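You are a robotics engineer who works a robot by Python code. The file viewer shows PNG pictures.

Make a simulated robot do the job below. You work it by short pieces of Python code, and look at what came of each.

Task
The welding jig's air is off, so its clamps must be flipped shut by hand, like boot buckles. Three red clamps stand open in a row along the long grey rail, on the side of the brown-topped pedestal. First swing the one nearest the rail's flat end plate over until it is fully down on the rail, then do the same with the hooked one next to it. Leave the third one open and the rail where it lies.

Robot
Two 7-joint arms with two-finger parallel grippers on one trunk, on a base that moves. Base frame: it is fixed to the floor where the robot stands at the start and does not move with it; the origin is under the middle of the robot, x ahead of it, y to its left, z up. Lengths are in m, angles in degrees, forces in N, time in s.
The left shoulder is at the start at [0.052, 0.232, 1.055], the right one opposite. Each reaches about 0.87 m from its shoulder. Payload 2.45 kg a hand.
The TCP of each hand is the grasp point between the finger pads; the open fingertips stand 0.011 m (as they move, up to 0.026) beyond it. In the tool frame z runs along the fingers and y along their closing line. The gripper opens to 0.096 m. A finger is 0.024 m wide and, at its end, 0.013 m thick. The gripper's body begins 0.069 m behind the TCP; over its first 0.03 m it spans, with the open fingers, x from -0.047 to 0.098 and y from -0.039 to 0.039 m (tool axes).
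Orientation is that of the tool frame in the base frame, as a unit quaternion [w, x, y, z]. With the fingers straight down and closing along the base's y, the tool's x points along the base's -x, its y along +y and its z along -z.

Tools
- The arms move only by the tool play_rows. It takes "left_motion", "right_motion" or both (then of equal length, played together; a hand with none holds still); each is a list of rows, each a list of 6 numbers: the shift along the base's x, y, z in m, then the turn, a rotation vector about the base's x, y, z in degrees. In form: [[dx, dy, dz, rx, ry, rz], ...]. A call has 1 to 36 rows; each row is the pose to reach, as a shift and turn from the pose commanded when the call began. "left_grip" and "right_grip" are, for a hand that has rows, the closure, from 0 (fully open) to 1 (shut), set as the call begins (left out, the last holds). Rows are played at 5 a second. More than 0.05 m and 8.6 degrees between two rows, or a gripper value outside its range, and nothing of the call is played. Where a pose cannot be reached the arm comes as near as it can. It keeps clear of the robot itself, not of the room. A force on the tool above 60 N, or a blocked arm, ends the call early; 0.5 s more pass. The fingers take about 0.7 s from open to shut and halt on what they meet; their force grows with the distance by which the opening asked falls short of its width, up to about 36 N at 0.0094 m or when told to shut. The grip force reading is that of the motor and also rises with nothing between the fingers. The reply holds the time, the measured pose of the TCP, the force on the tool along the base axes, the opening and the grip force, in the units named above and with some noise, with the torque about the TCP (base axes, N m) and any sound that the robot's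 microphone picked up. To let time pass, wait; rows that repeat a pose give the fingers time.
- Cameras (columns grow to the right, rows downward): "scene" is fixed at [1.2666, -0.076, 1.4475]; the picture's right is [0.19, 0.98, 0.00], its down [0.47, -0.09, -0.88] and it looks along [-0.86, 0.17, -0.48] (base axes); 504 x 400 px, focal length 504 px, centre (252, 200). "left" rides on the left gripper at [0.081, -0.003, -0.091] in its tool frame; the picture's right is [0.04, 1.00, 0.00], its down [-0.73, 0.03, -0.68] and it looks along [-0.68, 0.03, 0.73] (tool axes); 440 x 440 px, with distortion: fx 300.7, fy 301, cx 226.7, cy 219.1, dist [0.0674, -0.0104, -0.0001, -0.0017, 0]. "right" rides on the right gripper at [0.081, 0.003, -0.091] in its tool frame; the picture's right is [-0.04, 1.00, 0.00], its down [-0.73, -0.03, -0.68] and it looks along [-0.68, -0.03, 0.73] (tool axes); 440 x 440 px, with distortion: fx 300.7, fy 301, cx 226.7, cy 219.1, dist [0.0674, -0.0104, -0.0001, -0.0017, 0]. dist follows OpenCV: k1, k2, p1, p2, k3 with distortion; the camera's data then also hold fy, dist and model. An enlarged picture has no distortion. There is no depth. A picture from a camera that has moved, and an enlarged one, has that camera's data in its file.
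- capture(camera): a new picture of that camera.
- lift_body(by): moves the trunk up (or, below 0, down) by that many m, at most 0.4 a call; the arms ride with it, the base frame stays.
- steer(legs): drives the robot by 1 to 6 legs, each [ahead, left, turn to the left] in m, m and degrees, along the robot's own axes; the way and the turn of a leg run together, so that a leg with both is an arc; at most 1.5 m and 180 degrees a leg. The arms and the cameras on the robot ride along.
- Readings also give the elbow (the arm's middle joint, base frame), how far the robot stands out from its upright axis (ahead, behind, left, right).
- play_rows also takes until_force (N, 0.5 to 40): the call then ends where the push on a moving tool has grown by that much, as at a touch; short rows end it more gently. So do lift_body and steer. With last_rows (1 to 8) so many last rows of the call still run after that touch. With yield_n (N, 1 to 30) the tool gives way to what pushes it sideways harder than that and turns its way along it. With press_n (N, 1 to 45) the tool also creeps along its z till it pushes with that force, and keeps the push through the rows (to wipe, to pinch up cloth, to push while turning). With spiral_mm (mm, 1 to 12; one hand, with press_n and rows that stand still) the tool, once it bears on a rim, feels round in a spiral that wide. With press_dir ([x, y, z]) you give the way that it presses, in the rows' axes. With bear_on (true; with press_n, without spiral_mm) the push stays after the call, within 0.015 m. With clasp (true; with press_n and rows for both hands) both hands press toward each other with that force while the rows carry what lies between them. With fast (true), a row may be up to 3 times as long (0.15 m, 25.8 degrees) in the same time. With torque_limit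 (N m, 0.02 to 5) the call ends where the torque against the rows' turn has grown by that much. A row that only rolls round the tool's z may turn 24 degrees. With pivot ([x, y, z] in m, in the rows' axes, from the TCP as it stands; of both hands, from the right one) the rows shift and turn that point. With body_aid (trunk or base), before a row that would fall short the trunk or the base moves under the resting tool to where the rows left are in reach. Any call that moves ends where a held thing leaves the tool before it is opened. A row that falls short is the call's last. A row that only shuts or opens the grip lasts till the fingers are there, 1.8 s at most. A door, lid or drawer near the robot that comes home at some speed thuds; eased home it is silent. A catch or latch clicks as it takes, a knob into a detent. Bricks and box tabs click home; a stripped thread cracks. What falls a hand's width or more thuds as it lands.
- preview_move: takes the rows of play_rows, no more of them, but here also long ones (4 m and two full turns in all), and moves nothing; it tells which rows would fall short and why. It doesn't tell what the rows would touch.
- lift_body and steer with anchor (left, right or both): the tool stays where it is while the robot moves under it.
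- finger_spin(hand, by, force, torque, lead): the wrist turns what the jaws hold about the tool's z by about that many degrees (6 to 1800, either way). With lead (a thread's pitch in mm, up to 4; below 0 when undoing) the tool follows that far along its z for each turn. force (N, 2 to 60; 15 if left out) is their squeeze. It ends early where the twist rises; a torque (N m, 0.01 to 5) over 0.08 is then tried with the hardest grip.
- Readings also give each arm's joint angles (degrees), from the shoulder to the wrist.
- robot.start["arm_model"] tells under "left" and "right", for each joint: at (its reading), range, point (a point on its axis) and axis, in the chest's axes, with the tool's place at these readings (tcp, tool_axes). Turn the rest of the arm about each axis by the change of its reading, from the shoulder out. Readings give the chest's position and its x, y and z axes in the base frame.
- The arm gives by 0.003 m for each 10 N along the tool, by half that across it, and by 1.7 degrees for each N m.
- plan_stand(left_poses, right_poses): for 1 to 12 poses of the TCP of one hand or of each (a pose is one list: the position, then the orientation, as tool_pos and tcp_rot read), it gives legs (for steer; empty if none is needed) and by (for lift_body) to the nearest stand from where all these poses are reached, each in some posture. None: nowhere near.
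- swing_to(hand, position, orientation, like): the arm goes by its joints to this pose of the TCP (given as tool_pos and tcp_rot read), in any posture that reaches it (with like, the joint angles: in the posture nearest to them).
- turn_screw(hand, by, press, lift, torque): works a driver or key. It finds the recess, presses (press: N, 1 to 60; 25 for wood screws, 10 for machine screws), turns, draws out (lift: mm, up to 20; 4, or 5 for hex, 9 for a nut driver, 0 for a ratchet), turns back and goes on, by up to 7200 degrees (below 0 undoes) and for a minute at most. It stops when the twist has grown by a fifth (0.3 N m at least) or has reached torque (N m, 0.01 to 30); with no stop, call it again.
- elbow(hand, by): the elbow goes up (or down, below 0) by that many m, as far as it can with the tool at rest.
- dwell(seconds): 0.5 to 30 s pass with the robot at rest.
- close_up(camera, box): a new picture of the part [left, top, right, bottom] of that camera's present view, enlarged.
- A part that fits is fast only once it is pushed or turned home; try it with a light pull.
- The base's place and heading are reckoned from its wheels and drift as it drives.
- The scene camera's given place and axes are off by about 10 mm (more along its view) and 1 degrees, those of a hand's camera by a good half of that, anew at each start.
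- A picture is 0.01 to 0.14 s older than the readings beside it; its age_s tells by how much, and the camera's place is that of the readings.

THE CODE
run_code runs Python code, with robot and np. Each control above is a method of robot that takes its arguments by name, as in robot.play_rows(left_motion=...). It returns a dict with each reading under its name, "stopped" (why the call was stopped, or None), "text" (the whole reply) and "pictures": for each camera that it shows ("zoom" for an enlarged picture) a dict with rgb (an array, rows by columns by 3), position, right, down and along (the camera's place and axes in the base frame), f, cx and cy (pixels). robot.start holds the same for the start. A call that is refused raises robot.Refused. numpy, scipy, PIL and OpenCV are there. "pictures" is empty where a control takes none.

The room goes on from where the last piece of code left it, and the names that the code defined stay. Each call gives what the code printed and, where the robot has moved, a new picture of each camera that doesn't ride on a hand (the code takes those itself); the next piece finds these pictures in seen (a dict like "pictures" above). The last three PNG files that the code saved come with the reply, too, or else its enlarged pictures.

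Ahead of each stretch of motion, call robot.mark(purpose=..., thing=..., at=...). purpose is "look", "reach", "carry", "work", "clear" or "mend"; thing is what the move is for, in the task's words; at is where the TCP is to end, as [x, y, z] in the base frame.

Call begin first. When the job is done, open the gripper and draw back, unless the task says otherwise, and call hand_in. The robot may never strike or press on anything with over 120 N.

Request:
begin()

```text
The code runs in /workdir/runs/start0.
clock: 0.0
left_tool_pos: [0.475, 0.2163, 1.2863]
left_tcp_rot: [0.0, -0.001, 1.0, 0.0]
left_contact_force: [-0.5, 0.7, -0.8]
left_wrist_torque: [0.01, 0.0, -0.05]
left_finger_gap: 0.0961
left_grip_force: 0.1
left_joint angles: [161.6, 21.2, -126.6, 57.8, -38.4, 115.1, -150.8]
left_elbow: [0.2183, 0.3335, 1.3419]
right_tool_pos: [0.4401, -0.1034, 1.2977]
right_tcp_rot: [-0.001, 0.001, 1.0, 0.0]
right_contact_force: [-0.5, -0.9, 0.2]
right_wrist_torque: [-0.01, -0.02, 0.0]
right_finger_gap: 0.096
right_grip_force: 0.1
right_joint angles: [161.1, 13.1, -116.3, 58.5, -34.3, 115.1, -136.2]
right_elbow: [0.2242, -0.2868, 1.3494]
trunk travel left (down, up): [-0.225, 0.342]
robot x, y, heading: [0.0015, -0.0029, -0.2]
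stands out: [0.528, 0.306, 0.416, 0.365]
chest position: [0.0368, 0.0006, 1.0574]
chest axes: [[0.9872, -0.0001, -0.1595], [0.0, 1.0, -0.0006], [0.1595, 0.0006, 0.9872]]
at 0 s; pictures: scene
```

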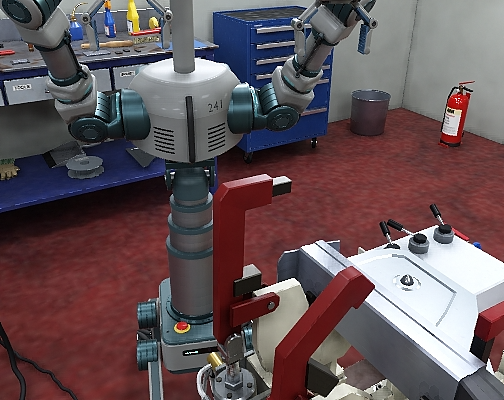

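```python
from PIL import Image
import cv2
def save(pic,name,s=1):
    im=Image.fromarray(np.asarray(pic['rgb']).astype(np.uint8))
    if s!=1: im=im.resize((im.width*s,im.height*s),Image.LANCZOS)
    im.save(name)
L=robot.capture(camera='left');R=robot.capture(camera='right')
print(L['text'])
for n,p in (('left',L),('right',R)):
    pic=p['pictures'][n]
    print({k:v for k,v in pic.items() if k!='rgb'})
    save(pic,n+'.png',2)
S=robot.capture(camera='scene')['pictures']['scene']
print({k:v for k,v in S.items() if k!='rgb'})
save(S,'scene.png',2)
print(robot.start['arm_model'])
```

```text
taken
{'position': array([0.3955, 0.2124, 1.3772]), 'right': array([-4.33e-02,  9.99e-01, -5.00e-04]), 'down': array([0.7342, 0.0322, 0.6782]), 'along': array([ 0.6775,  0.029 , -0.7349]), 'f': 300.7, 'cx': 226.7, 'cy': 219.1, 'fy': 301.0, 'dist': array([ 0.0674, -0.0104, -0.0001, -0.0017,  0.    ]), 'model': 'radial', 'age_s': 0.094}
{'position': array([ 0.3593, -0.1023,  1.389 ]), 'right': array([ 0.0408,  0.9992, -0.0011]), 'down': array([ 0.7335, -0.0291,  0.6791]), 'along': array([ 0.6784, -0.0285, -0.7341]), 'f': 300.7, 'cx': 226.7, 'cy': 219.1, 'fy': 301.0, 'dist': array([ 0.0674, -0.0104, -0.0001, -0.0017,  0.    ]), 'model': 'radial', 'age_s': 0.095}
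{'position': array([ 1.2666, -0.076 ,  1.4475]), 'right': array([0.1927, 0.9813, 0.    ]), 'down': array([ 0.4674, -0.0918, -0.8792]), 'along': array([-0.8628,  0.1694, -0.4764]), 'f': 503.5, 'cx': 252.0, 'cy': 200.0, 'age_s': 0.106}
{'left': {'at': [161.61, 21.18, -126.62, 57.81, -38.35, 115.11, -150.76], 'range': [[-66.0, 170.0], [-23.0, 147.0], [-147.0, 147.0], [2.0, 144.0], [-164.0, 164.0], [-115.0, 115.0], [-172.0, 172.0]], 'point': [[0.0153, 0.1608, 0.0008], [0.0153, 0.2317, 0.0008], [0.0452, 0.2689, 0.0921], [0.1349, 0.3328, 0.3077], [0.2038, 0.3095, 0.3846], [0.357, 0.2145, 0.5026], [0.366, 0.2145, 0.4484]], 'axis': [[0.0001, -1.0, -0.0006], [-0.9503, -0.0003, 0.3114], [-0.2904, -0.3608, -0.8863], [0.6955, 0.5566, -0.4544], [-0.7109, 0.4412, -0.5477], [0.4807, 0.8733, 0.0796], [-0.1632, 0.0, 0.9866]], 'slides': [False, False, False, False, False, False, False], 'tcp': [0.3907, 0.2145, 0.2988], 'tool_axes': [[-0.9866, -0.0015, -0.1632], [-0.0015, 1.0, -0.0002], [0.1632, 0.0, -0.9866]]}, 'right': {'at': [161.09, 13.09, -116.3, 58.51, -34.28, 115.08, -136.23], 'range': [[-66.0, 170.0], [-23.0, 147.0], [-147.0, 147.0], [2.0, 144.0], [-164.0, 164.0], [-115.0, 115.0], [-172.0, 172.0]], 'point': [[0.0153, -0.1621, 0.0006], [0.0153, -0.233, 0.0006], [0.0474, -0.2564, 0.0956], [0.1371, -0.2844, 0.3188], [0.1959, -0.2407, 0.3952], [0.32, -0.1058, 0.5083], [0.329, -0.1058, 0.4541]], 'axis': [[0.0001, -1.0, -0.0006], [0.9474, 0.0003, -0.3201], [0.3118, -0.227, 0.9226], [-0.8172, 0.4313, 0.3823], [0.5762, 0.626, 0.5254], [-0.6825, 0.7223, -0.1122], [0.1631, 0.0009, -0.9866]], 'slides': [False, False, False, False, False, False, False], 'tcp': [0.3537, -0.1056, 0.3045], 'tool_axes': [[-0.9866, 0.0002, -0.1631], [0.0001, 1.0, 0.0009], [0.1631, 0.0009, -0.9866]]}}
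at 0 s; pictures: left.png, right.png, scene.png
```

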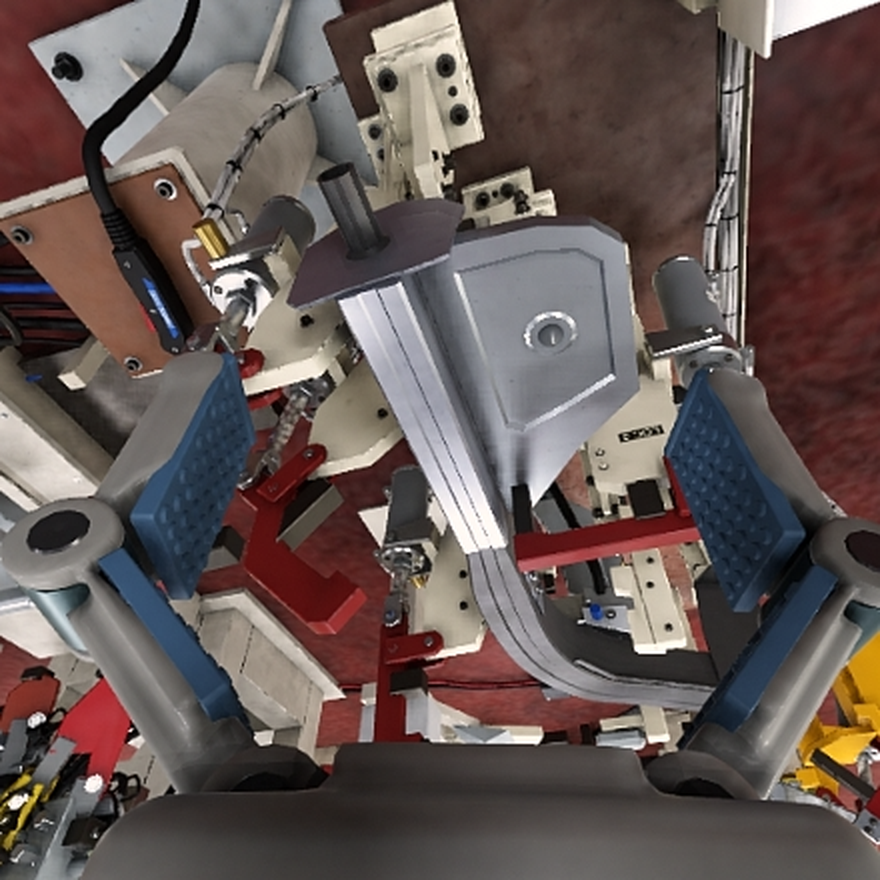

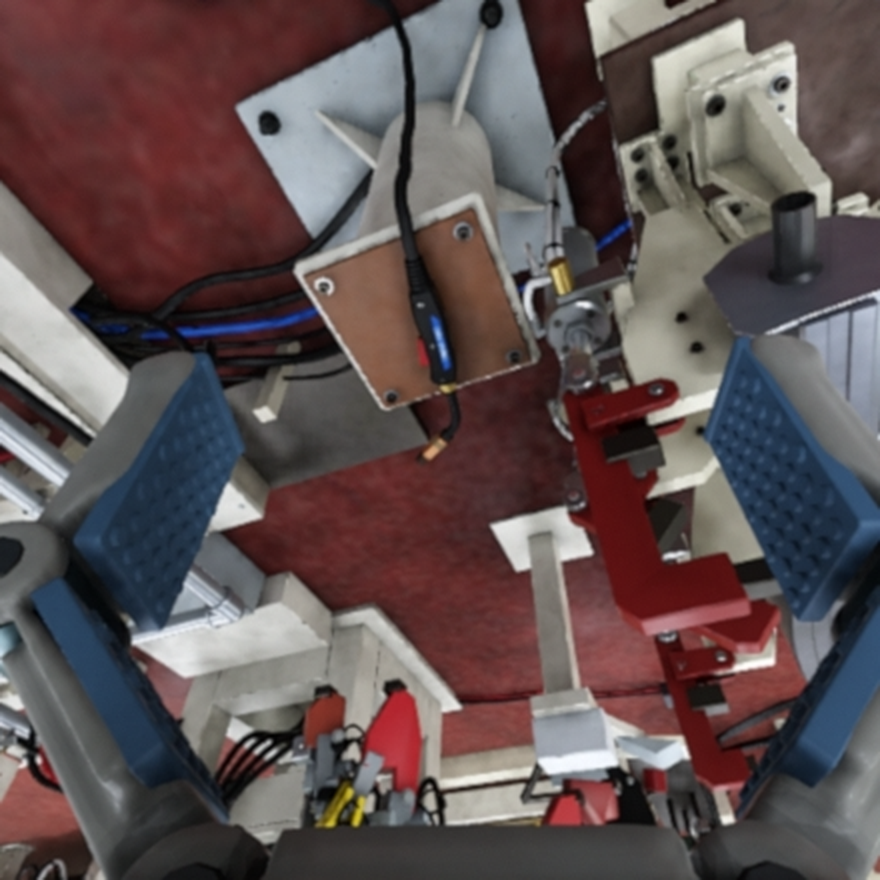

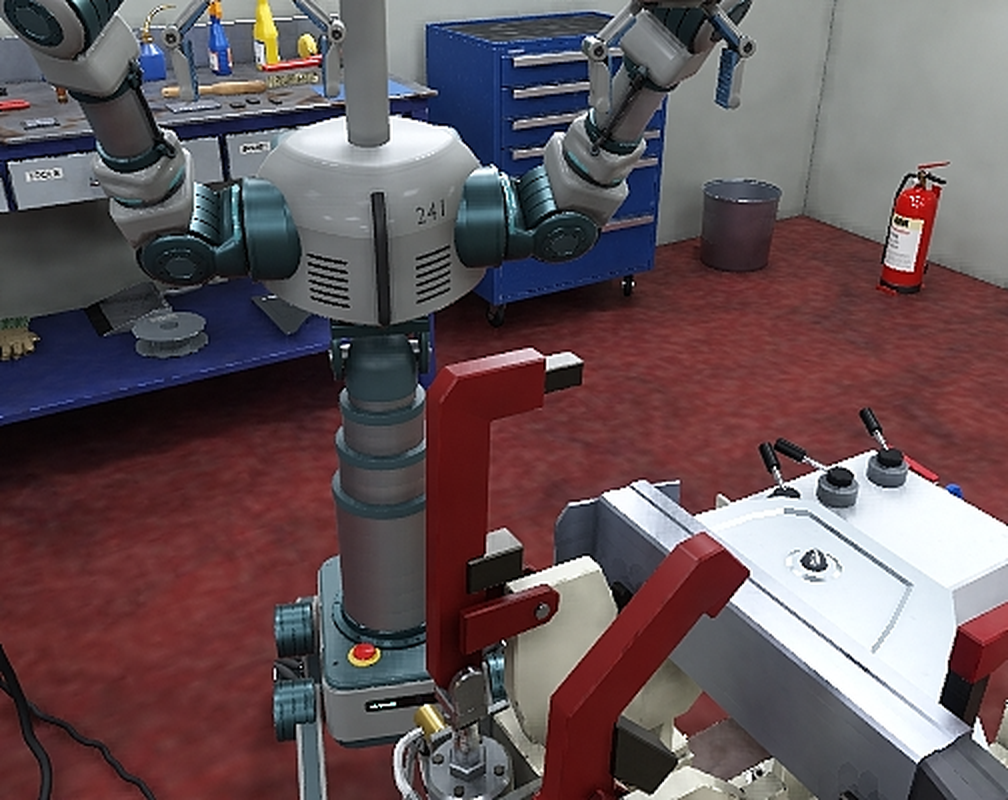

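```python
pics={'L0':L['pictures']['left'],'R0':R['pictures']['right'],'S0':S}
def zoom(cam,box,name):
    r=robot.close_up(camera=cam,box=box)
    p=r['pictures']['zoom']; pics[name]=p
    print(name,p['rgb'].shape,{k:v for k,v in p.items() if k!='rgb'})
    save(p,name+'.png')
    return p
zoom('scene',[190,160,390,400],'Sz1')
zoom('right',[260,150,420,420],'Rz1')
zoom('left',[80,140,260,380],'Lz1')
```

```text
Sz1 (400, 504, 3) {'position': array([ 1.2666, -0.076 ,  1.4475]), 'right': array([0.1927, 0.9813, 0.    ]), 'down': array([ 0.4674, -0.0918, -0.8792]), 'along': array([-0.8628,  0.1694, -0.4764]), 'f': 839.1, 'cx': 188.7, 'cy': 66.7, 'age_s': 0.106}
Rz1 (440, 440, 3) {'position': array([ 0.3593, -0.1023,  1.389 ]), 'right': array([ 0.0408,  0.9992, -0.0011]), 'down': array([ 0.7335, -0.0291,  0.6791]), 'along': array([ 0.6784, -0.0285, -0.7341]), 'f': 500.7, 'cx': 73.0, 'cy': 114.4, 'age_s': 0.095}
Lz1 (440, 440, 3) {'position': array([0.3955, 0.2124, 1.3772]), 'right': array([-4.33e-02,  9.99e-01, -5.00e-04]), 'down': array([0.7342, 0.0322, 0.6782]), 'along': array([ 0.6775,  0.029 , -0.7349]), 'f': 559.3, 'cx': 322.9, 'cy': 146.2, 'age_s': 0.094}
at 0 s; pictures: Sz1.png, Rz1.png, Lz1.png
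```

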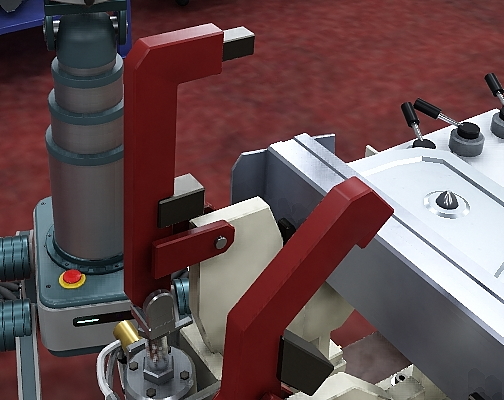

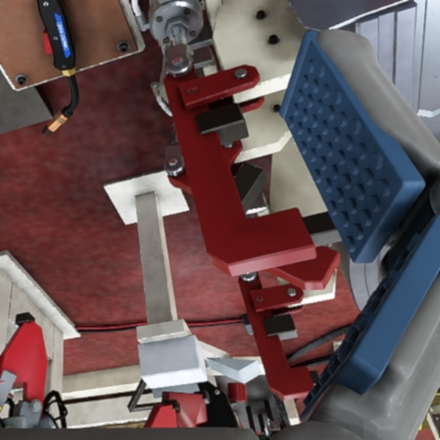

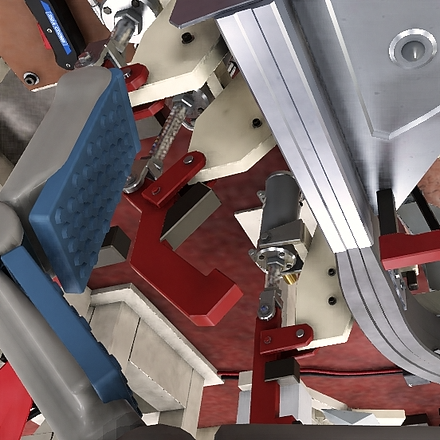

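```python
def zoom(cam,box,name,s=2):
    r=robot.close_up(camera=cam,box=box)
    p=r['pictures']['zoom']; pics[name]=p
    print(name,p['rgb'].shape,{k:v for k,v in p.items() if k in('f','cx','cy')})
    save(p,name+'.png',s)
    return p
zoom('scene',[195,165,321,265],'Sz2')
zoom('scene',[195,255,345,374],'Sz3')
zoom('scene',[260,255,440,398],'Sz4')
```

```text
Sz2 (400, 504, 3) {'f': 2013.9, 'cx': 228.0, 'cy': 140.0}
Sz3 (400, 504, 3) {'f': 1691.7, 'cx': 191.5, 'cy': -184.7}
Sz4 (400, 504, 3) {'f': 1408.3, 'cx': -22.1, 'cy': -153.8}
at 0 s; pictures: Sz2.png, Sz3.png, Sz4.png
```

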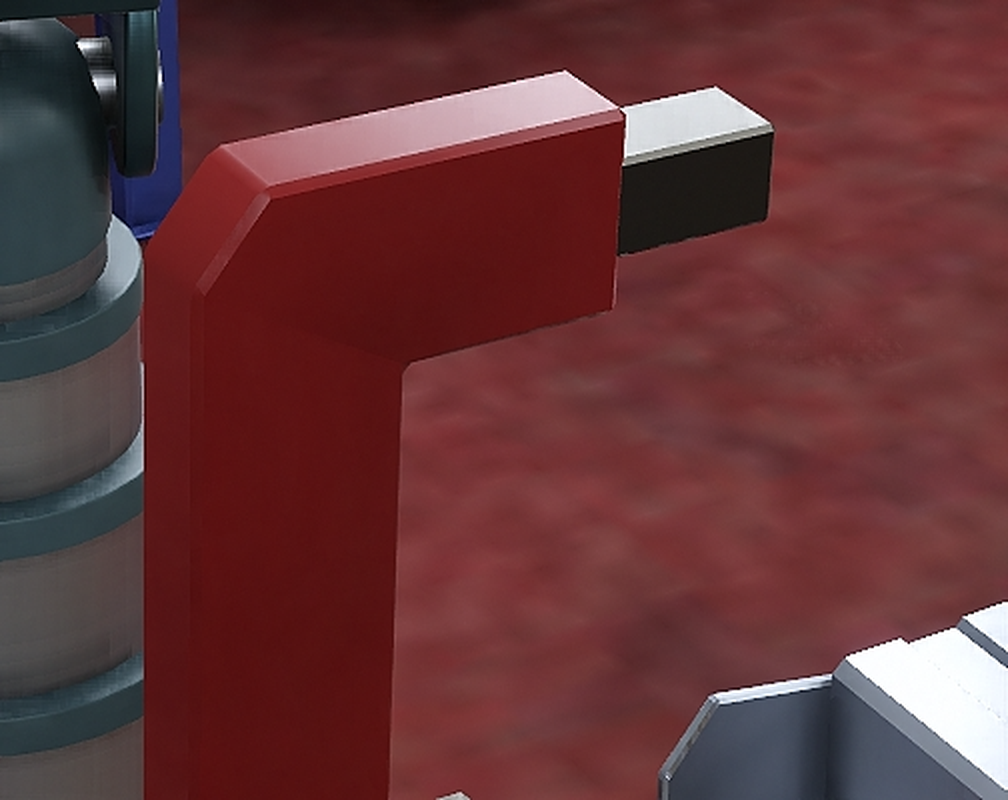

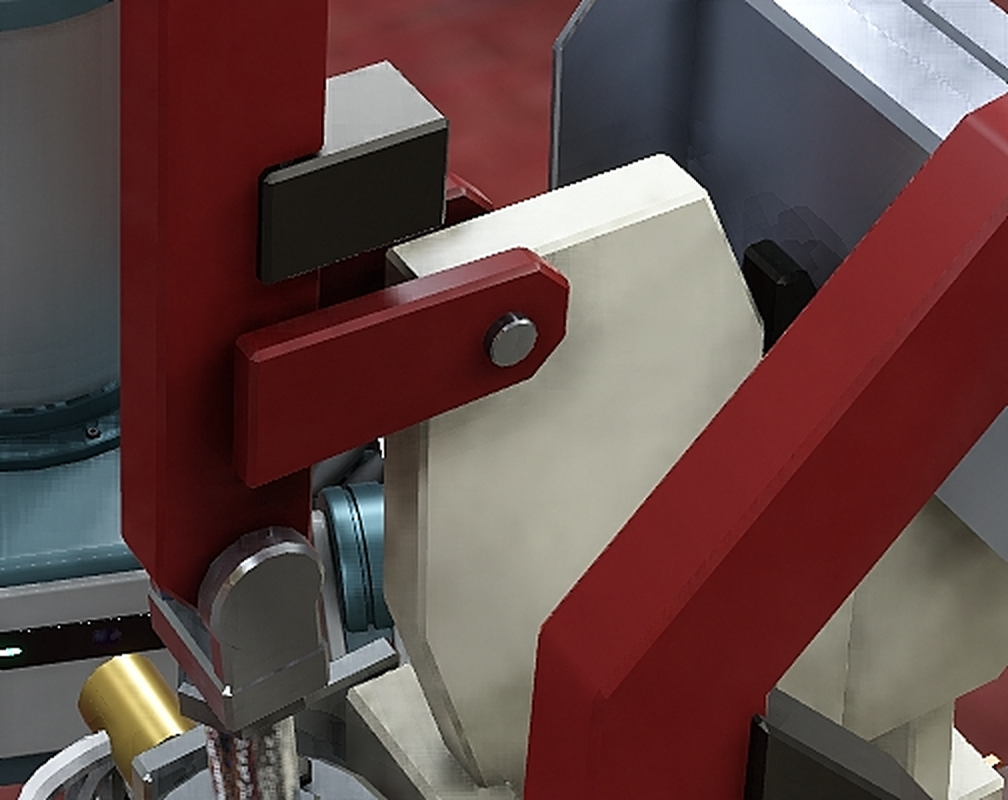

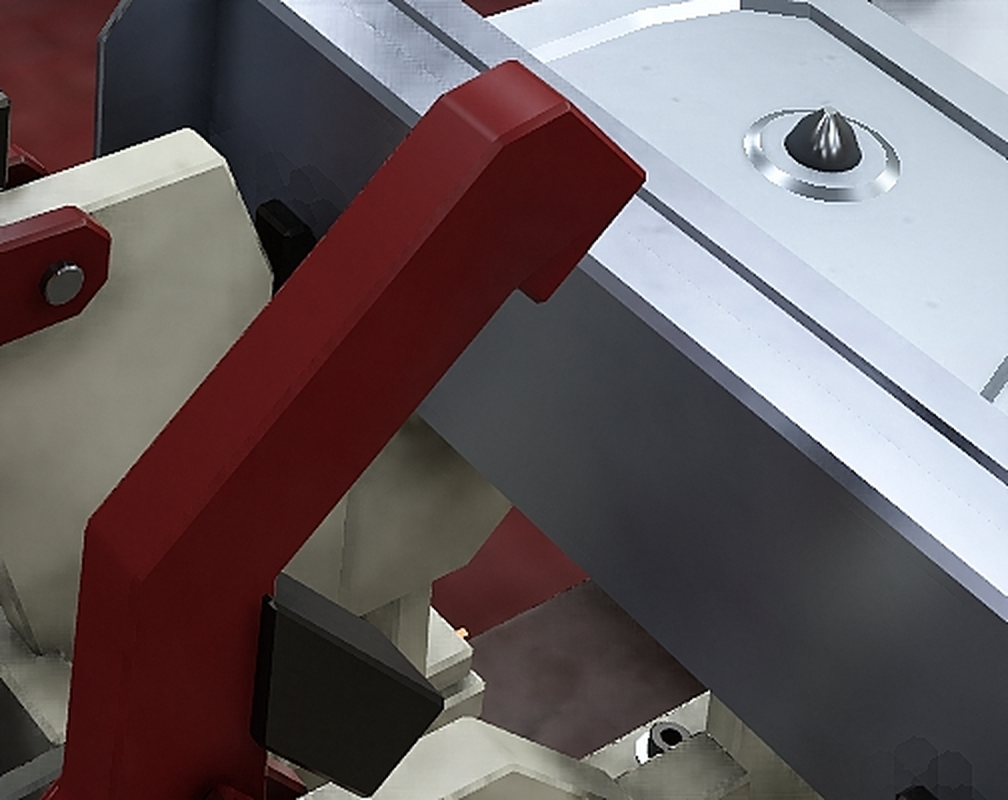

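```python
zoom('right',[270,165,370,265],'Rz2')
zoom('right',[290,245,410,365],'Rz3')
zoom('left',[95,205,205,325],'Lz2')
```

```text
Rz2 (440, 440, 3) {'f': 1328.0, 'cx': -188.2, 'cy': 237.9}
Rz3 (440, 440, 3) {'f': 1121.3, 'cx': -231.6, 'cy': -94.8}
Lz2 (440, 440, 3) {'f': 1112.3, 'cx': 499.7, 'cy': 51.9}
at 0 s; pictures: Rz2.png, Rz3.png, Lz2.png
```

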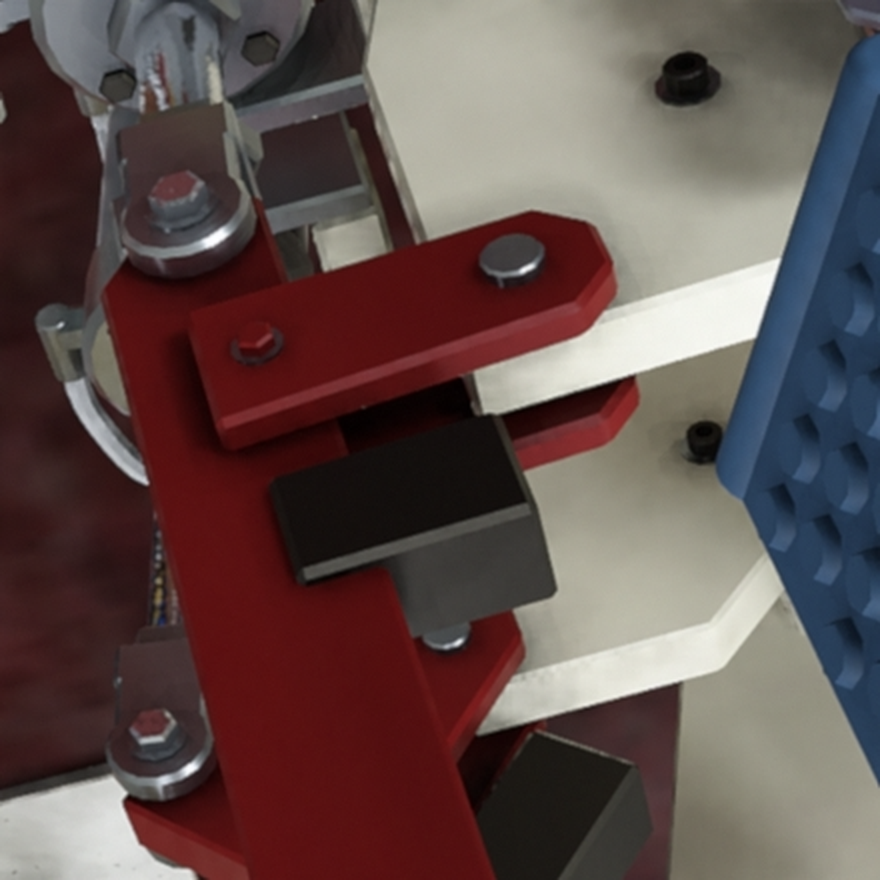

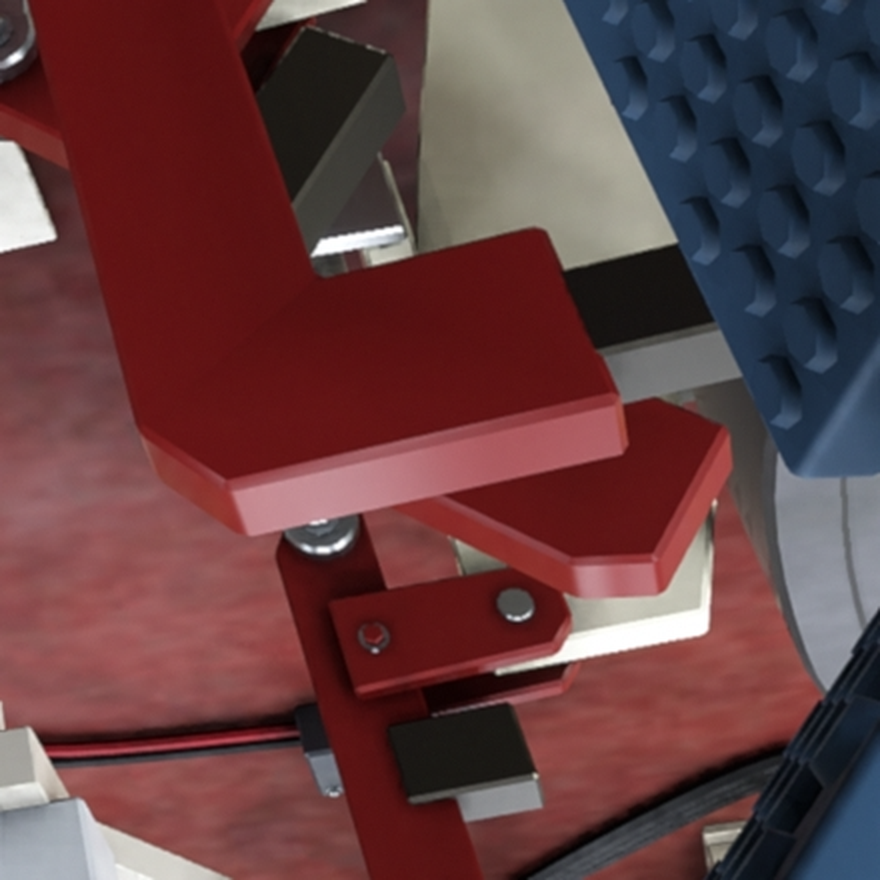

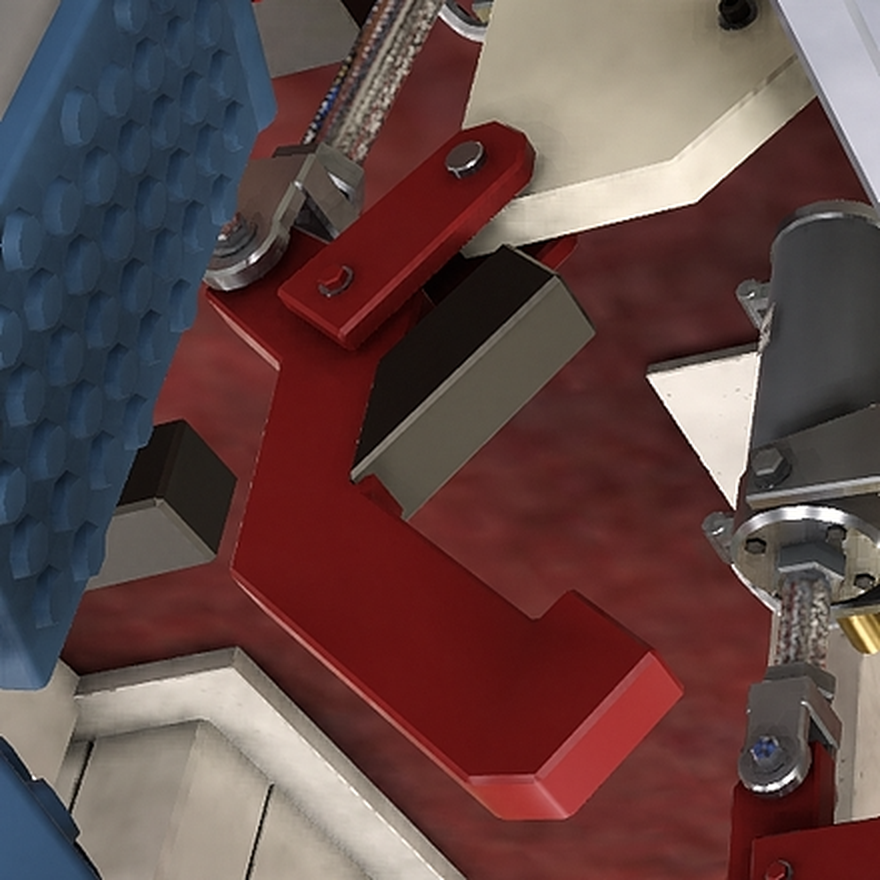

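```python
np.set_printoptions(precision=4,suppress=True,linewidth=150)
def ray(name,u,v,s=2):
    p=pics[name]; u=(u+0.5)/s-0.5; v=(v+0.5)/s-0.5
    x=(u-p['cx'])/p['f']; y=(v-p['cy'])/p.get('fy',p['f'])
    if 'dist' in p and p['dist'] is not None:
        K=np.array([[p['f'],0,p['cx']],[0,p.get('fy',p['f']),p['cy']],[0,0,1]])
        x,y=cv2.undistortPoints(np.array([[[u,v]]],float),K,np.array(p['dist']))[0,0]
    d=np.array(p['along'])+x*np.array(p['right'])+y*np.array(p['down'])
    return np.array(p['position']),d/np.linalg.norm(d)
def tri(*obs):
    A=np.zeros((3,3));b=np.zeros(3);rs=[ray(*o) for o in obs]
    for o,d in rs:
        M=np.eye(3)-np.outer(d,d);A+=M;b+=M@o
    X=np.linalg.solve(A,b)
    return X,np.array([np.linalg.norm(np.cross(X-o,d)) for o,d in rs])
def proj(name,X,s=2):
    p=pics[name]; d=np.array(X)-p['position']
    x=d@p['right']/(d@p['along']);y=d@p['down']/(d@p['along'])
    if 'dist' in p and p['dist'] is not None:
        k1,k2,p1,p2,k3=p['dist'];r2=x*x+y*y;f=1+k1*r2+k2*r2*r2
        x,y=x*f+2*p1*x*y+p2*(r2+2*x*x),y*f+p1*(r2+2*y*y)+2*p2*x*y
    return np.array([(x*p['f']+p['cx']+.5)*s-.5,(y*p.get('fy',p['f'])+p['cy']+.5)*s-.5])
pts={
'c1 top near-left':[('Sz2',222,146),('Rz3',230,487)],
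'c1 top near-right':[('Sz2',567,70),('Rz3',617,397)],
'c1 top far-right':[('Sz2',623,110),('Rz3',626,450)],
'c1 top far-left':[('Sz2',270,190),('Rz3',247,535)],
'c1 pivot (mixed)':[('Sz3',514,343),('Rz2',512,255)],
'c1 block top near-right':[('Sz3',386,61),('Rz2',530,507)],
'c1 block top far-right':[('Sz3',447,120),('Rz2',555,592)],
'c1 pad top near right':[('Sz2',716,87),('Lz2',158,500)],
'c1 pad top far right':[('Sz2',773,127),('Lz2',218,555)],
'c2 ch near-left':[('Sz4',442,97),('Rz3',570,560),('Lz2',470,777)],
'c2 ch near-right':[('Sz4',513,60),('Rz3',656,556),('Lz2',535,775)],
'c2 ch far-right':[('Sz4',570,102),('Rz3',662,594),('Lz2',565,818)],
'c2 ch far-left':[('Sz4',500,140),('Rz3',578,596),('Lz2',503,818)],
'c2 tip far':[('Sz4',645,177),('Rz3',733,465),('Lz2',683,688)],
'c2 tip near':[('Rz3',724,428),('Lz2',652,652)],
'c2 pivot near':[('Rz2',446,635),('Lz2',463,156)],
'c2 knee near':[('Sz4',90,522),('Lz2',233,570)],
'c2 rod pin':[('Rz2',152,725),('Lz2',232,232)],
}
for k,o in pts.items():
    X,e=tri(*o);print(k,X,e)
print('hand-only')
for k,o in pts.items():
    if len(o)==3:
        X,e=tri(*o[1:]);print(k,X,e)
```

```text
c1 top near-left [0.7222 0.     1.1763] [0.0059 0.0059]
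c1 top near-right [0.697  0.06   1.1738] [0.0075 0.0075]
c1 top far-right [0.7129 0.0657 1.1741] [0.0078 0.0078]
c1 top far-left [0.7381 0.0053 1.1766] [0.0064 0.0064]
c1 pivot (mixed) [0.704  0.0648 0.9565] [0.0012 0.0012]
c1 block top near-right [0.6992 0.0423 1.0347] [0.0069 0.0069]
c1 block top far-right [0.7213 0.0508 1.0348] [0.0072 0.0072]
c1 pad top near right [0.6882 0.0857 1.1586] [0.0045 0.0045]
c1 pad top far right [0.7032 0.0918 1.1581] [0.0049 0.0049]
c2 ch near-left [0.8461 0.1113 1.1188] [0.0086 0.0088 0.0044]
c2 ch near-right [0.8397 0.1276 1.1215] [0.0084 0.0092 0.0038]
c2 ch far-right [0.8556 0.1331 1.1225] [0.0086 0.0093 0.0035]
c2 ch far-left [0.8619 0.1172 1.1195] [0.0086 0.0088 0.0042]
c2 tip far [0.8465 0.1567 1.0943] [0.0095 0.01   0.0037]
c2 tip near [0.8246 0.1533 1.101 ] [0.0046 0.0046]
c2 pivot near [0.8372 0.0805 0.9323] [0.0039 0.0039]
c2 knee near [0.8732 0.0329 1.0418] [0.0049 0.0049]
c2 rod pin [0.868  0.011  0.9335] [0.0028 0.0028]
hand-only
c2 ch near-left [0.8415 0.115  1.1234] [0.0051 0.0051]
c2 ch near-right [0.8331 0.1306 1.1274] [0.005 0.005]
c2 ch far-right [0.8483 0.1359 1.1287] [0.0049 0.0049]
c2 ch far-left [0.8569 0.1207 1.1243] [0.005 0.005]
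c2 tip far [0.8385 0.1594 1.1017] [0.0051 0.0051]
at 0 s; pictures: none, as the robot has not moved
```

```python
zoom('scene',[70,0,180,87],'Sf_r')
zoom('scene',[280,0,390,87],'Sf_l')
zoom('scene',[270,200,420,319],'Sz5')
```

```text
Sf_r (400, 504, 3) {'f': 2306.8, 'cx': 833.9, 'cy': 916.4}
Sf_l (400, 504, 3) {'f': 2306.8, 'cx': -128.3, 'cy': 916.4}
Sz5 (400, 504, 3) {'f': 1691.7, 'cx': -60.5, 'cy': 0.1}
at 0 s; pictures: Sf_r.png, Sf_l.png, Sz5.png
```

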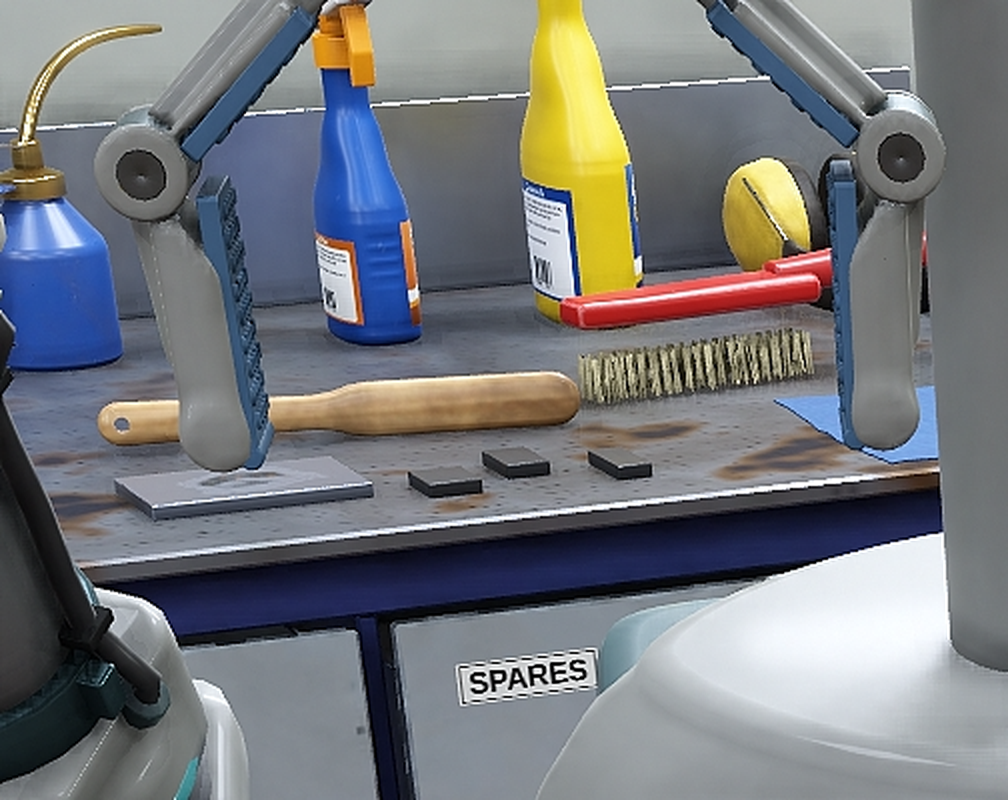

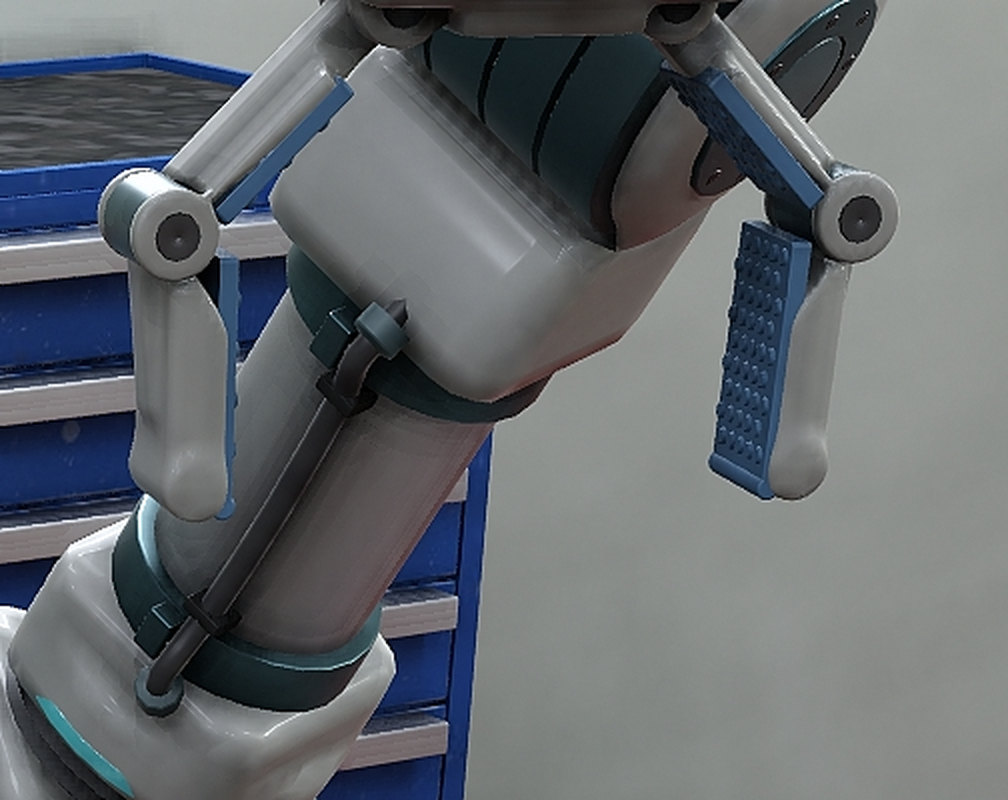

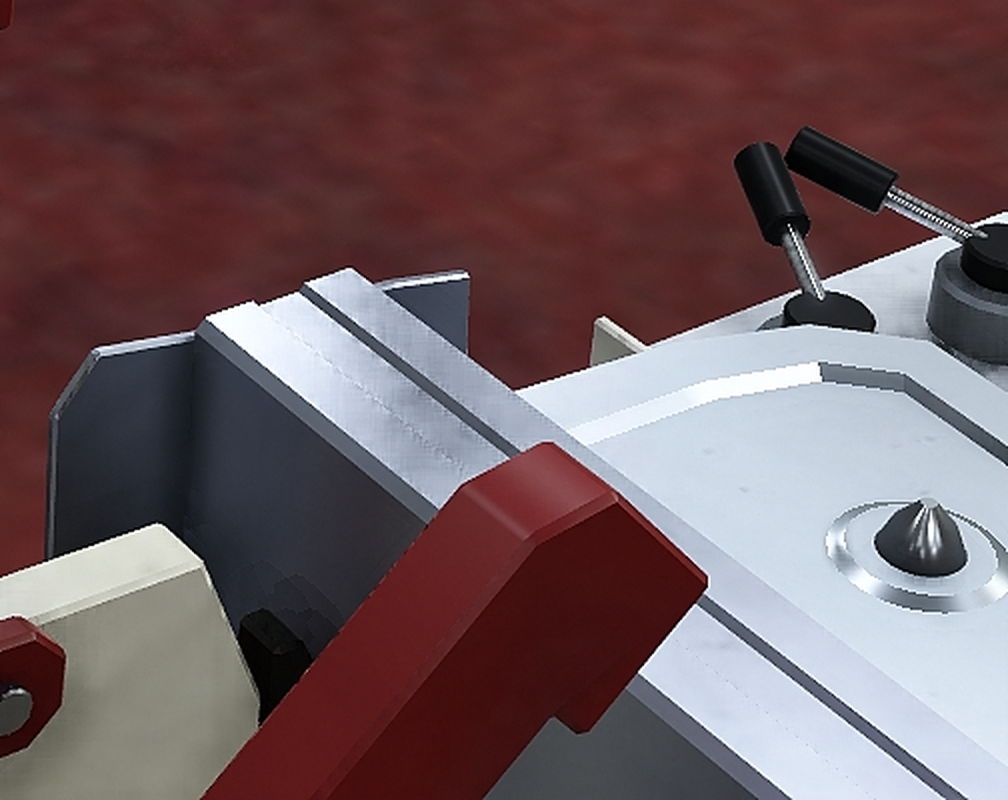

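```python
zoom('left',[130,70,270,210],'Lz3')
zoom('left',[200,100,370,300],'Lz4')
zoom('right',[300,50,440,190],'Rz4')
```

```text
Lz3 (440, 440, 3) {'f': 950.9, 'cx': 303.1, 'cy': 465.9}
Lz4 (440, 440, 3) {'f': 668.0, 'cx': 92.3, 'cy': 261.3}
Rz4 (440, 440, 3) {'f': 965.8, 'cx': -229.2, 'cy': 530.7}
at 0 s; pictures: Lz3.png, Lz4.png, Rz4.png
```

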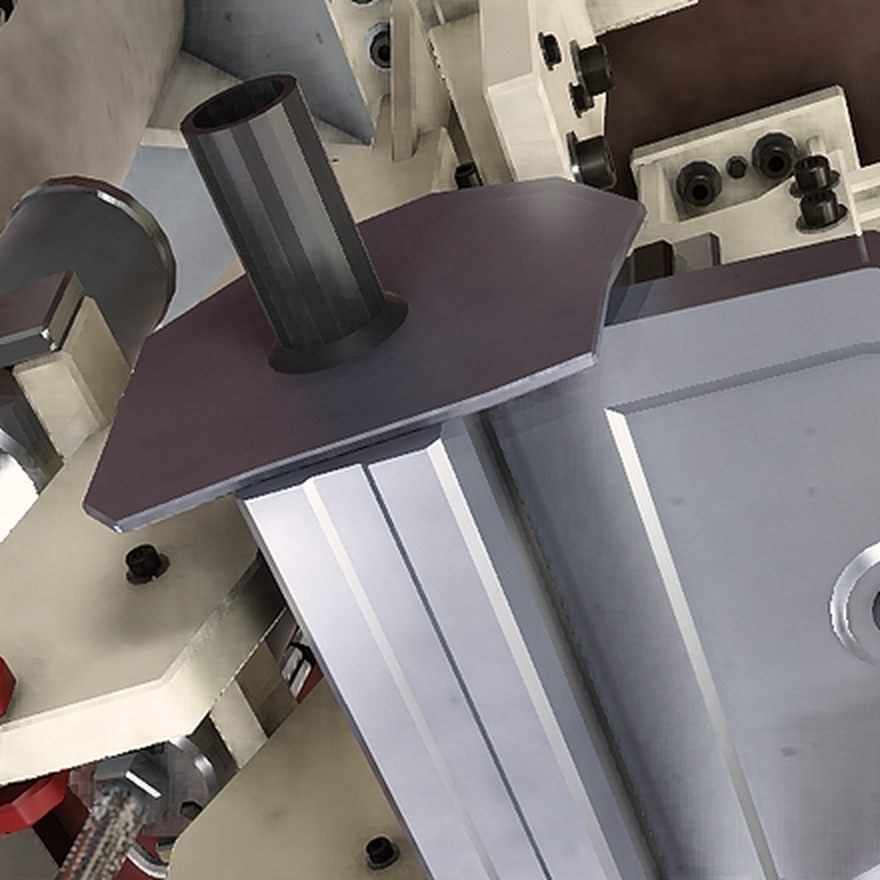

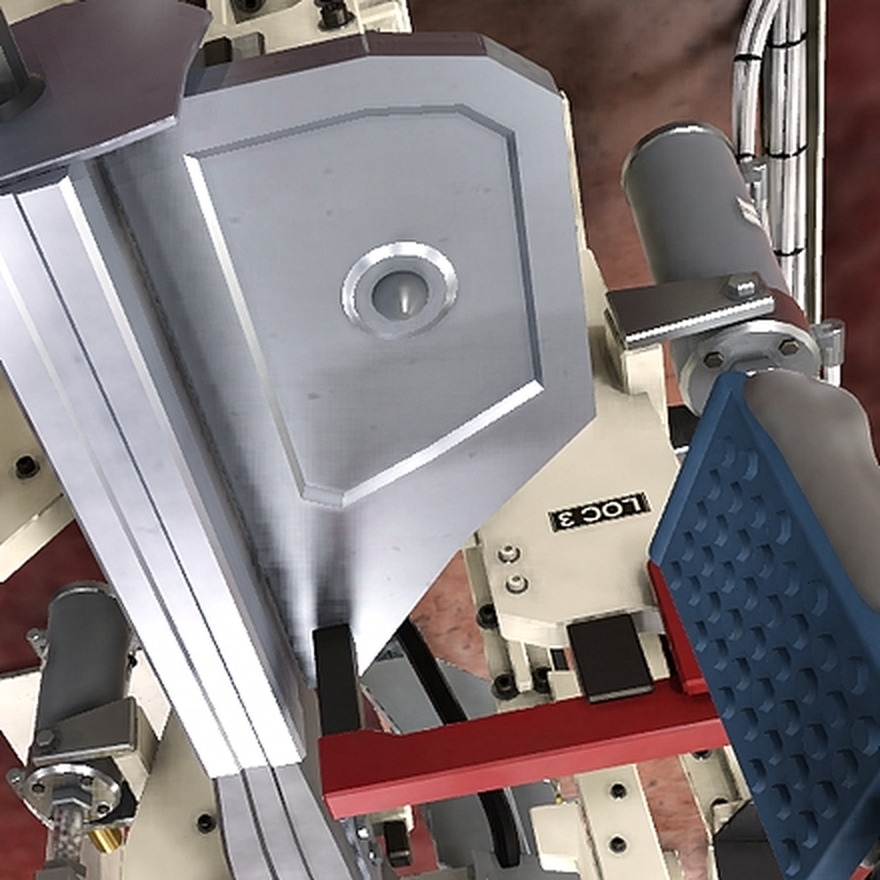

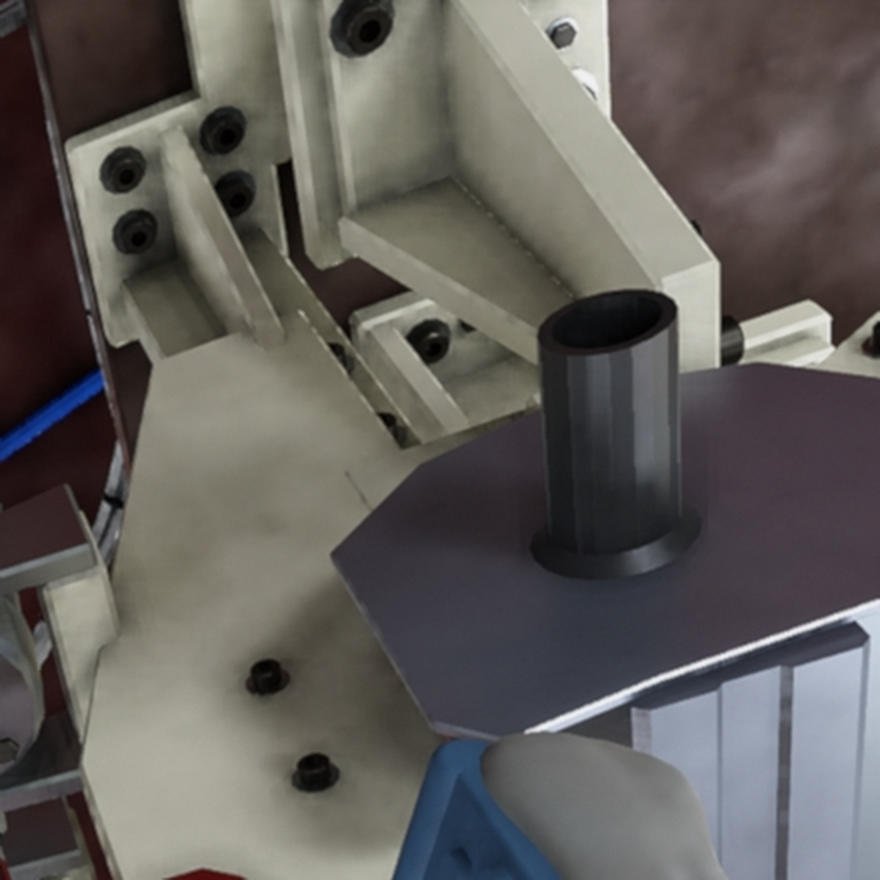

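```python
zoom('left',[0,165,150,315],'Lf1')
zoom('left',[290,165,440,315],'Lf2')
zoom('left',[0,0,200,200],'Lz5')
```

```text
Lf1 (440, 440, 3) {'f': 891.5, 'cx': 653.1, 'cy': 158.9}
Lf2 (440, 440, 3) {'f': 889.1, 'cx': -180.2, 'cy': 159.0}
Lz5 (440, 440, 3) {'f': 683.1, 'cx': 497.4, 'cy': 481.8}
at 0 s; pictures: Lf1.png, Lf2.png, Lz5.png
```

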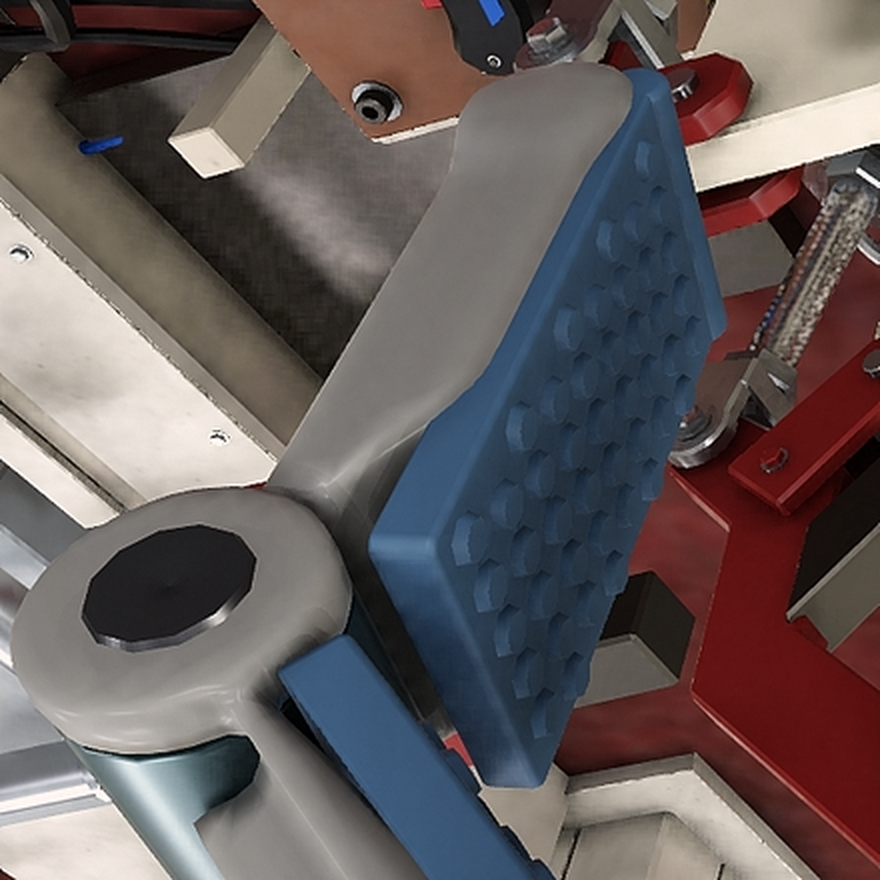

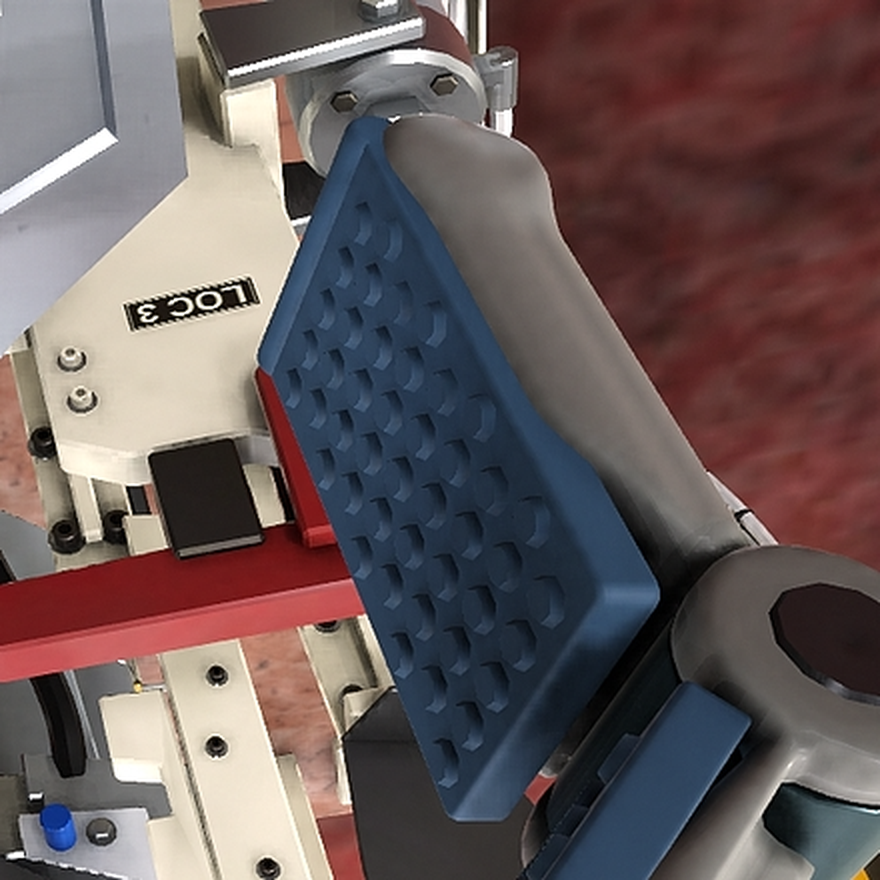

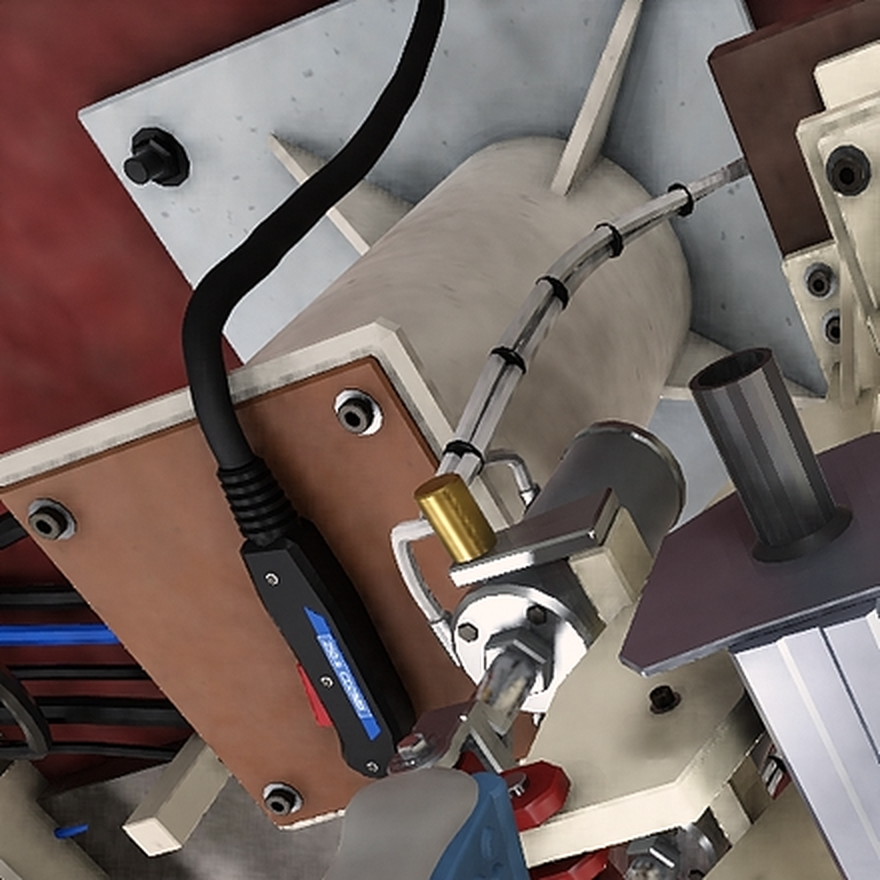

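```python
zoom('right',[0,165,150,315],'Rf1')
zoom('right',[290,165,440,315],'Rf2')
zoom('right',[100,0,310,210],'Rz5')
```

```text
Rf1 (440, 440, 3) {'f': 891.5, 'cx': 653.1, 'cy': 158.9}
Rf2 (440, 440, 3) {'f': 889.1, 'cx': -180.2, 'cy': 159.0}
Rz5 (440, 440, 3) {'f': 635.9, 'cx': 264.3, 'cy': 453.8}
at 0 s; pictures: Rf1.png, Rf2.png, Rz5.png
```

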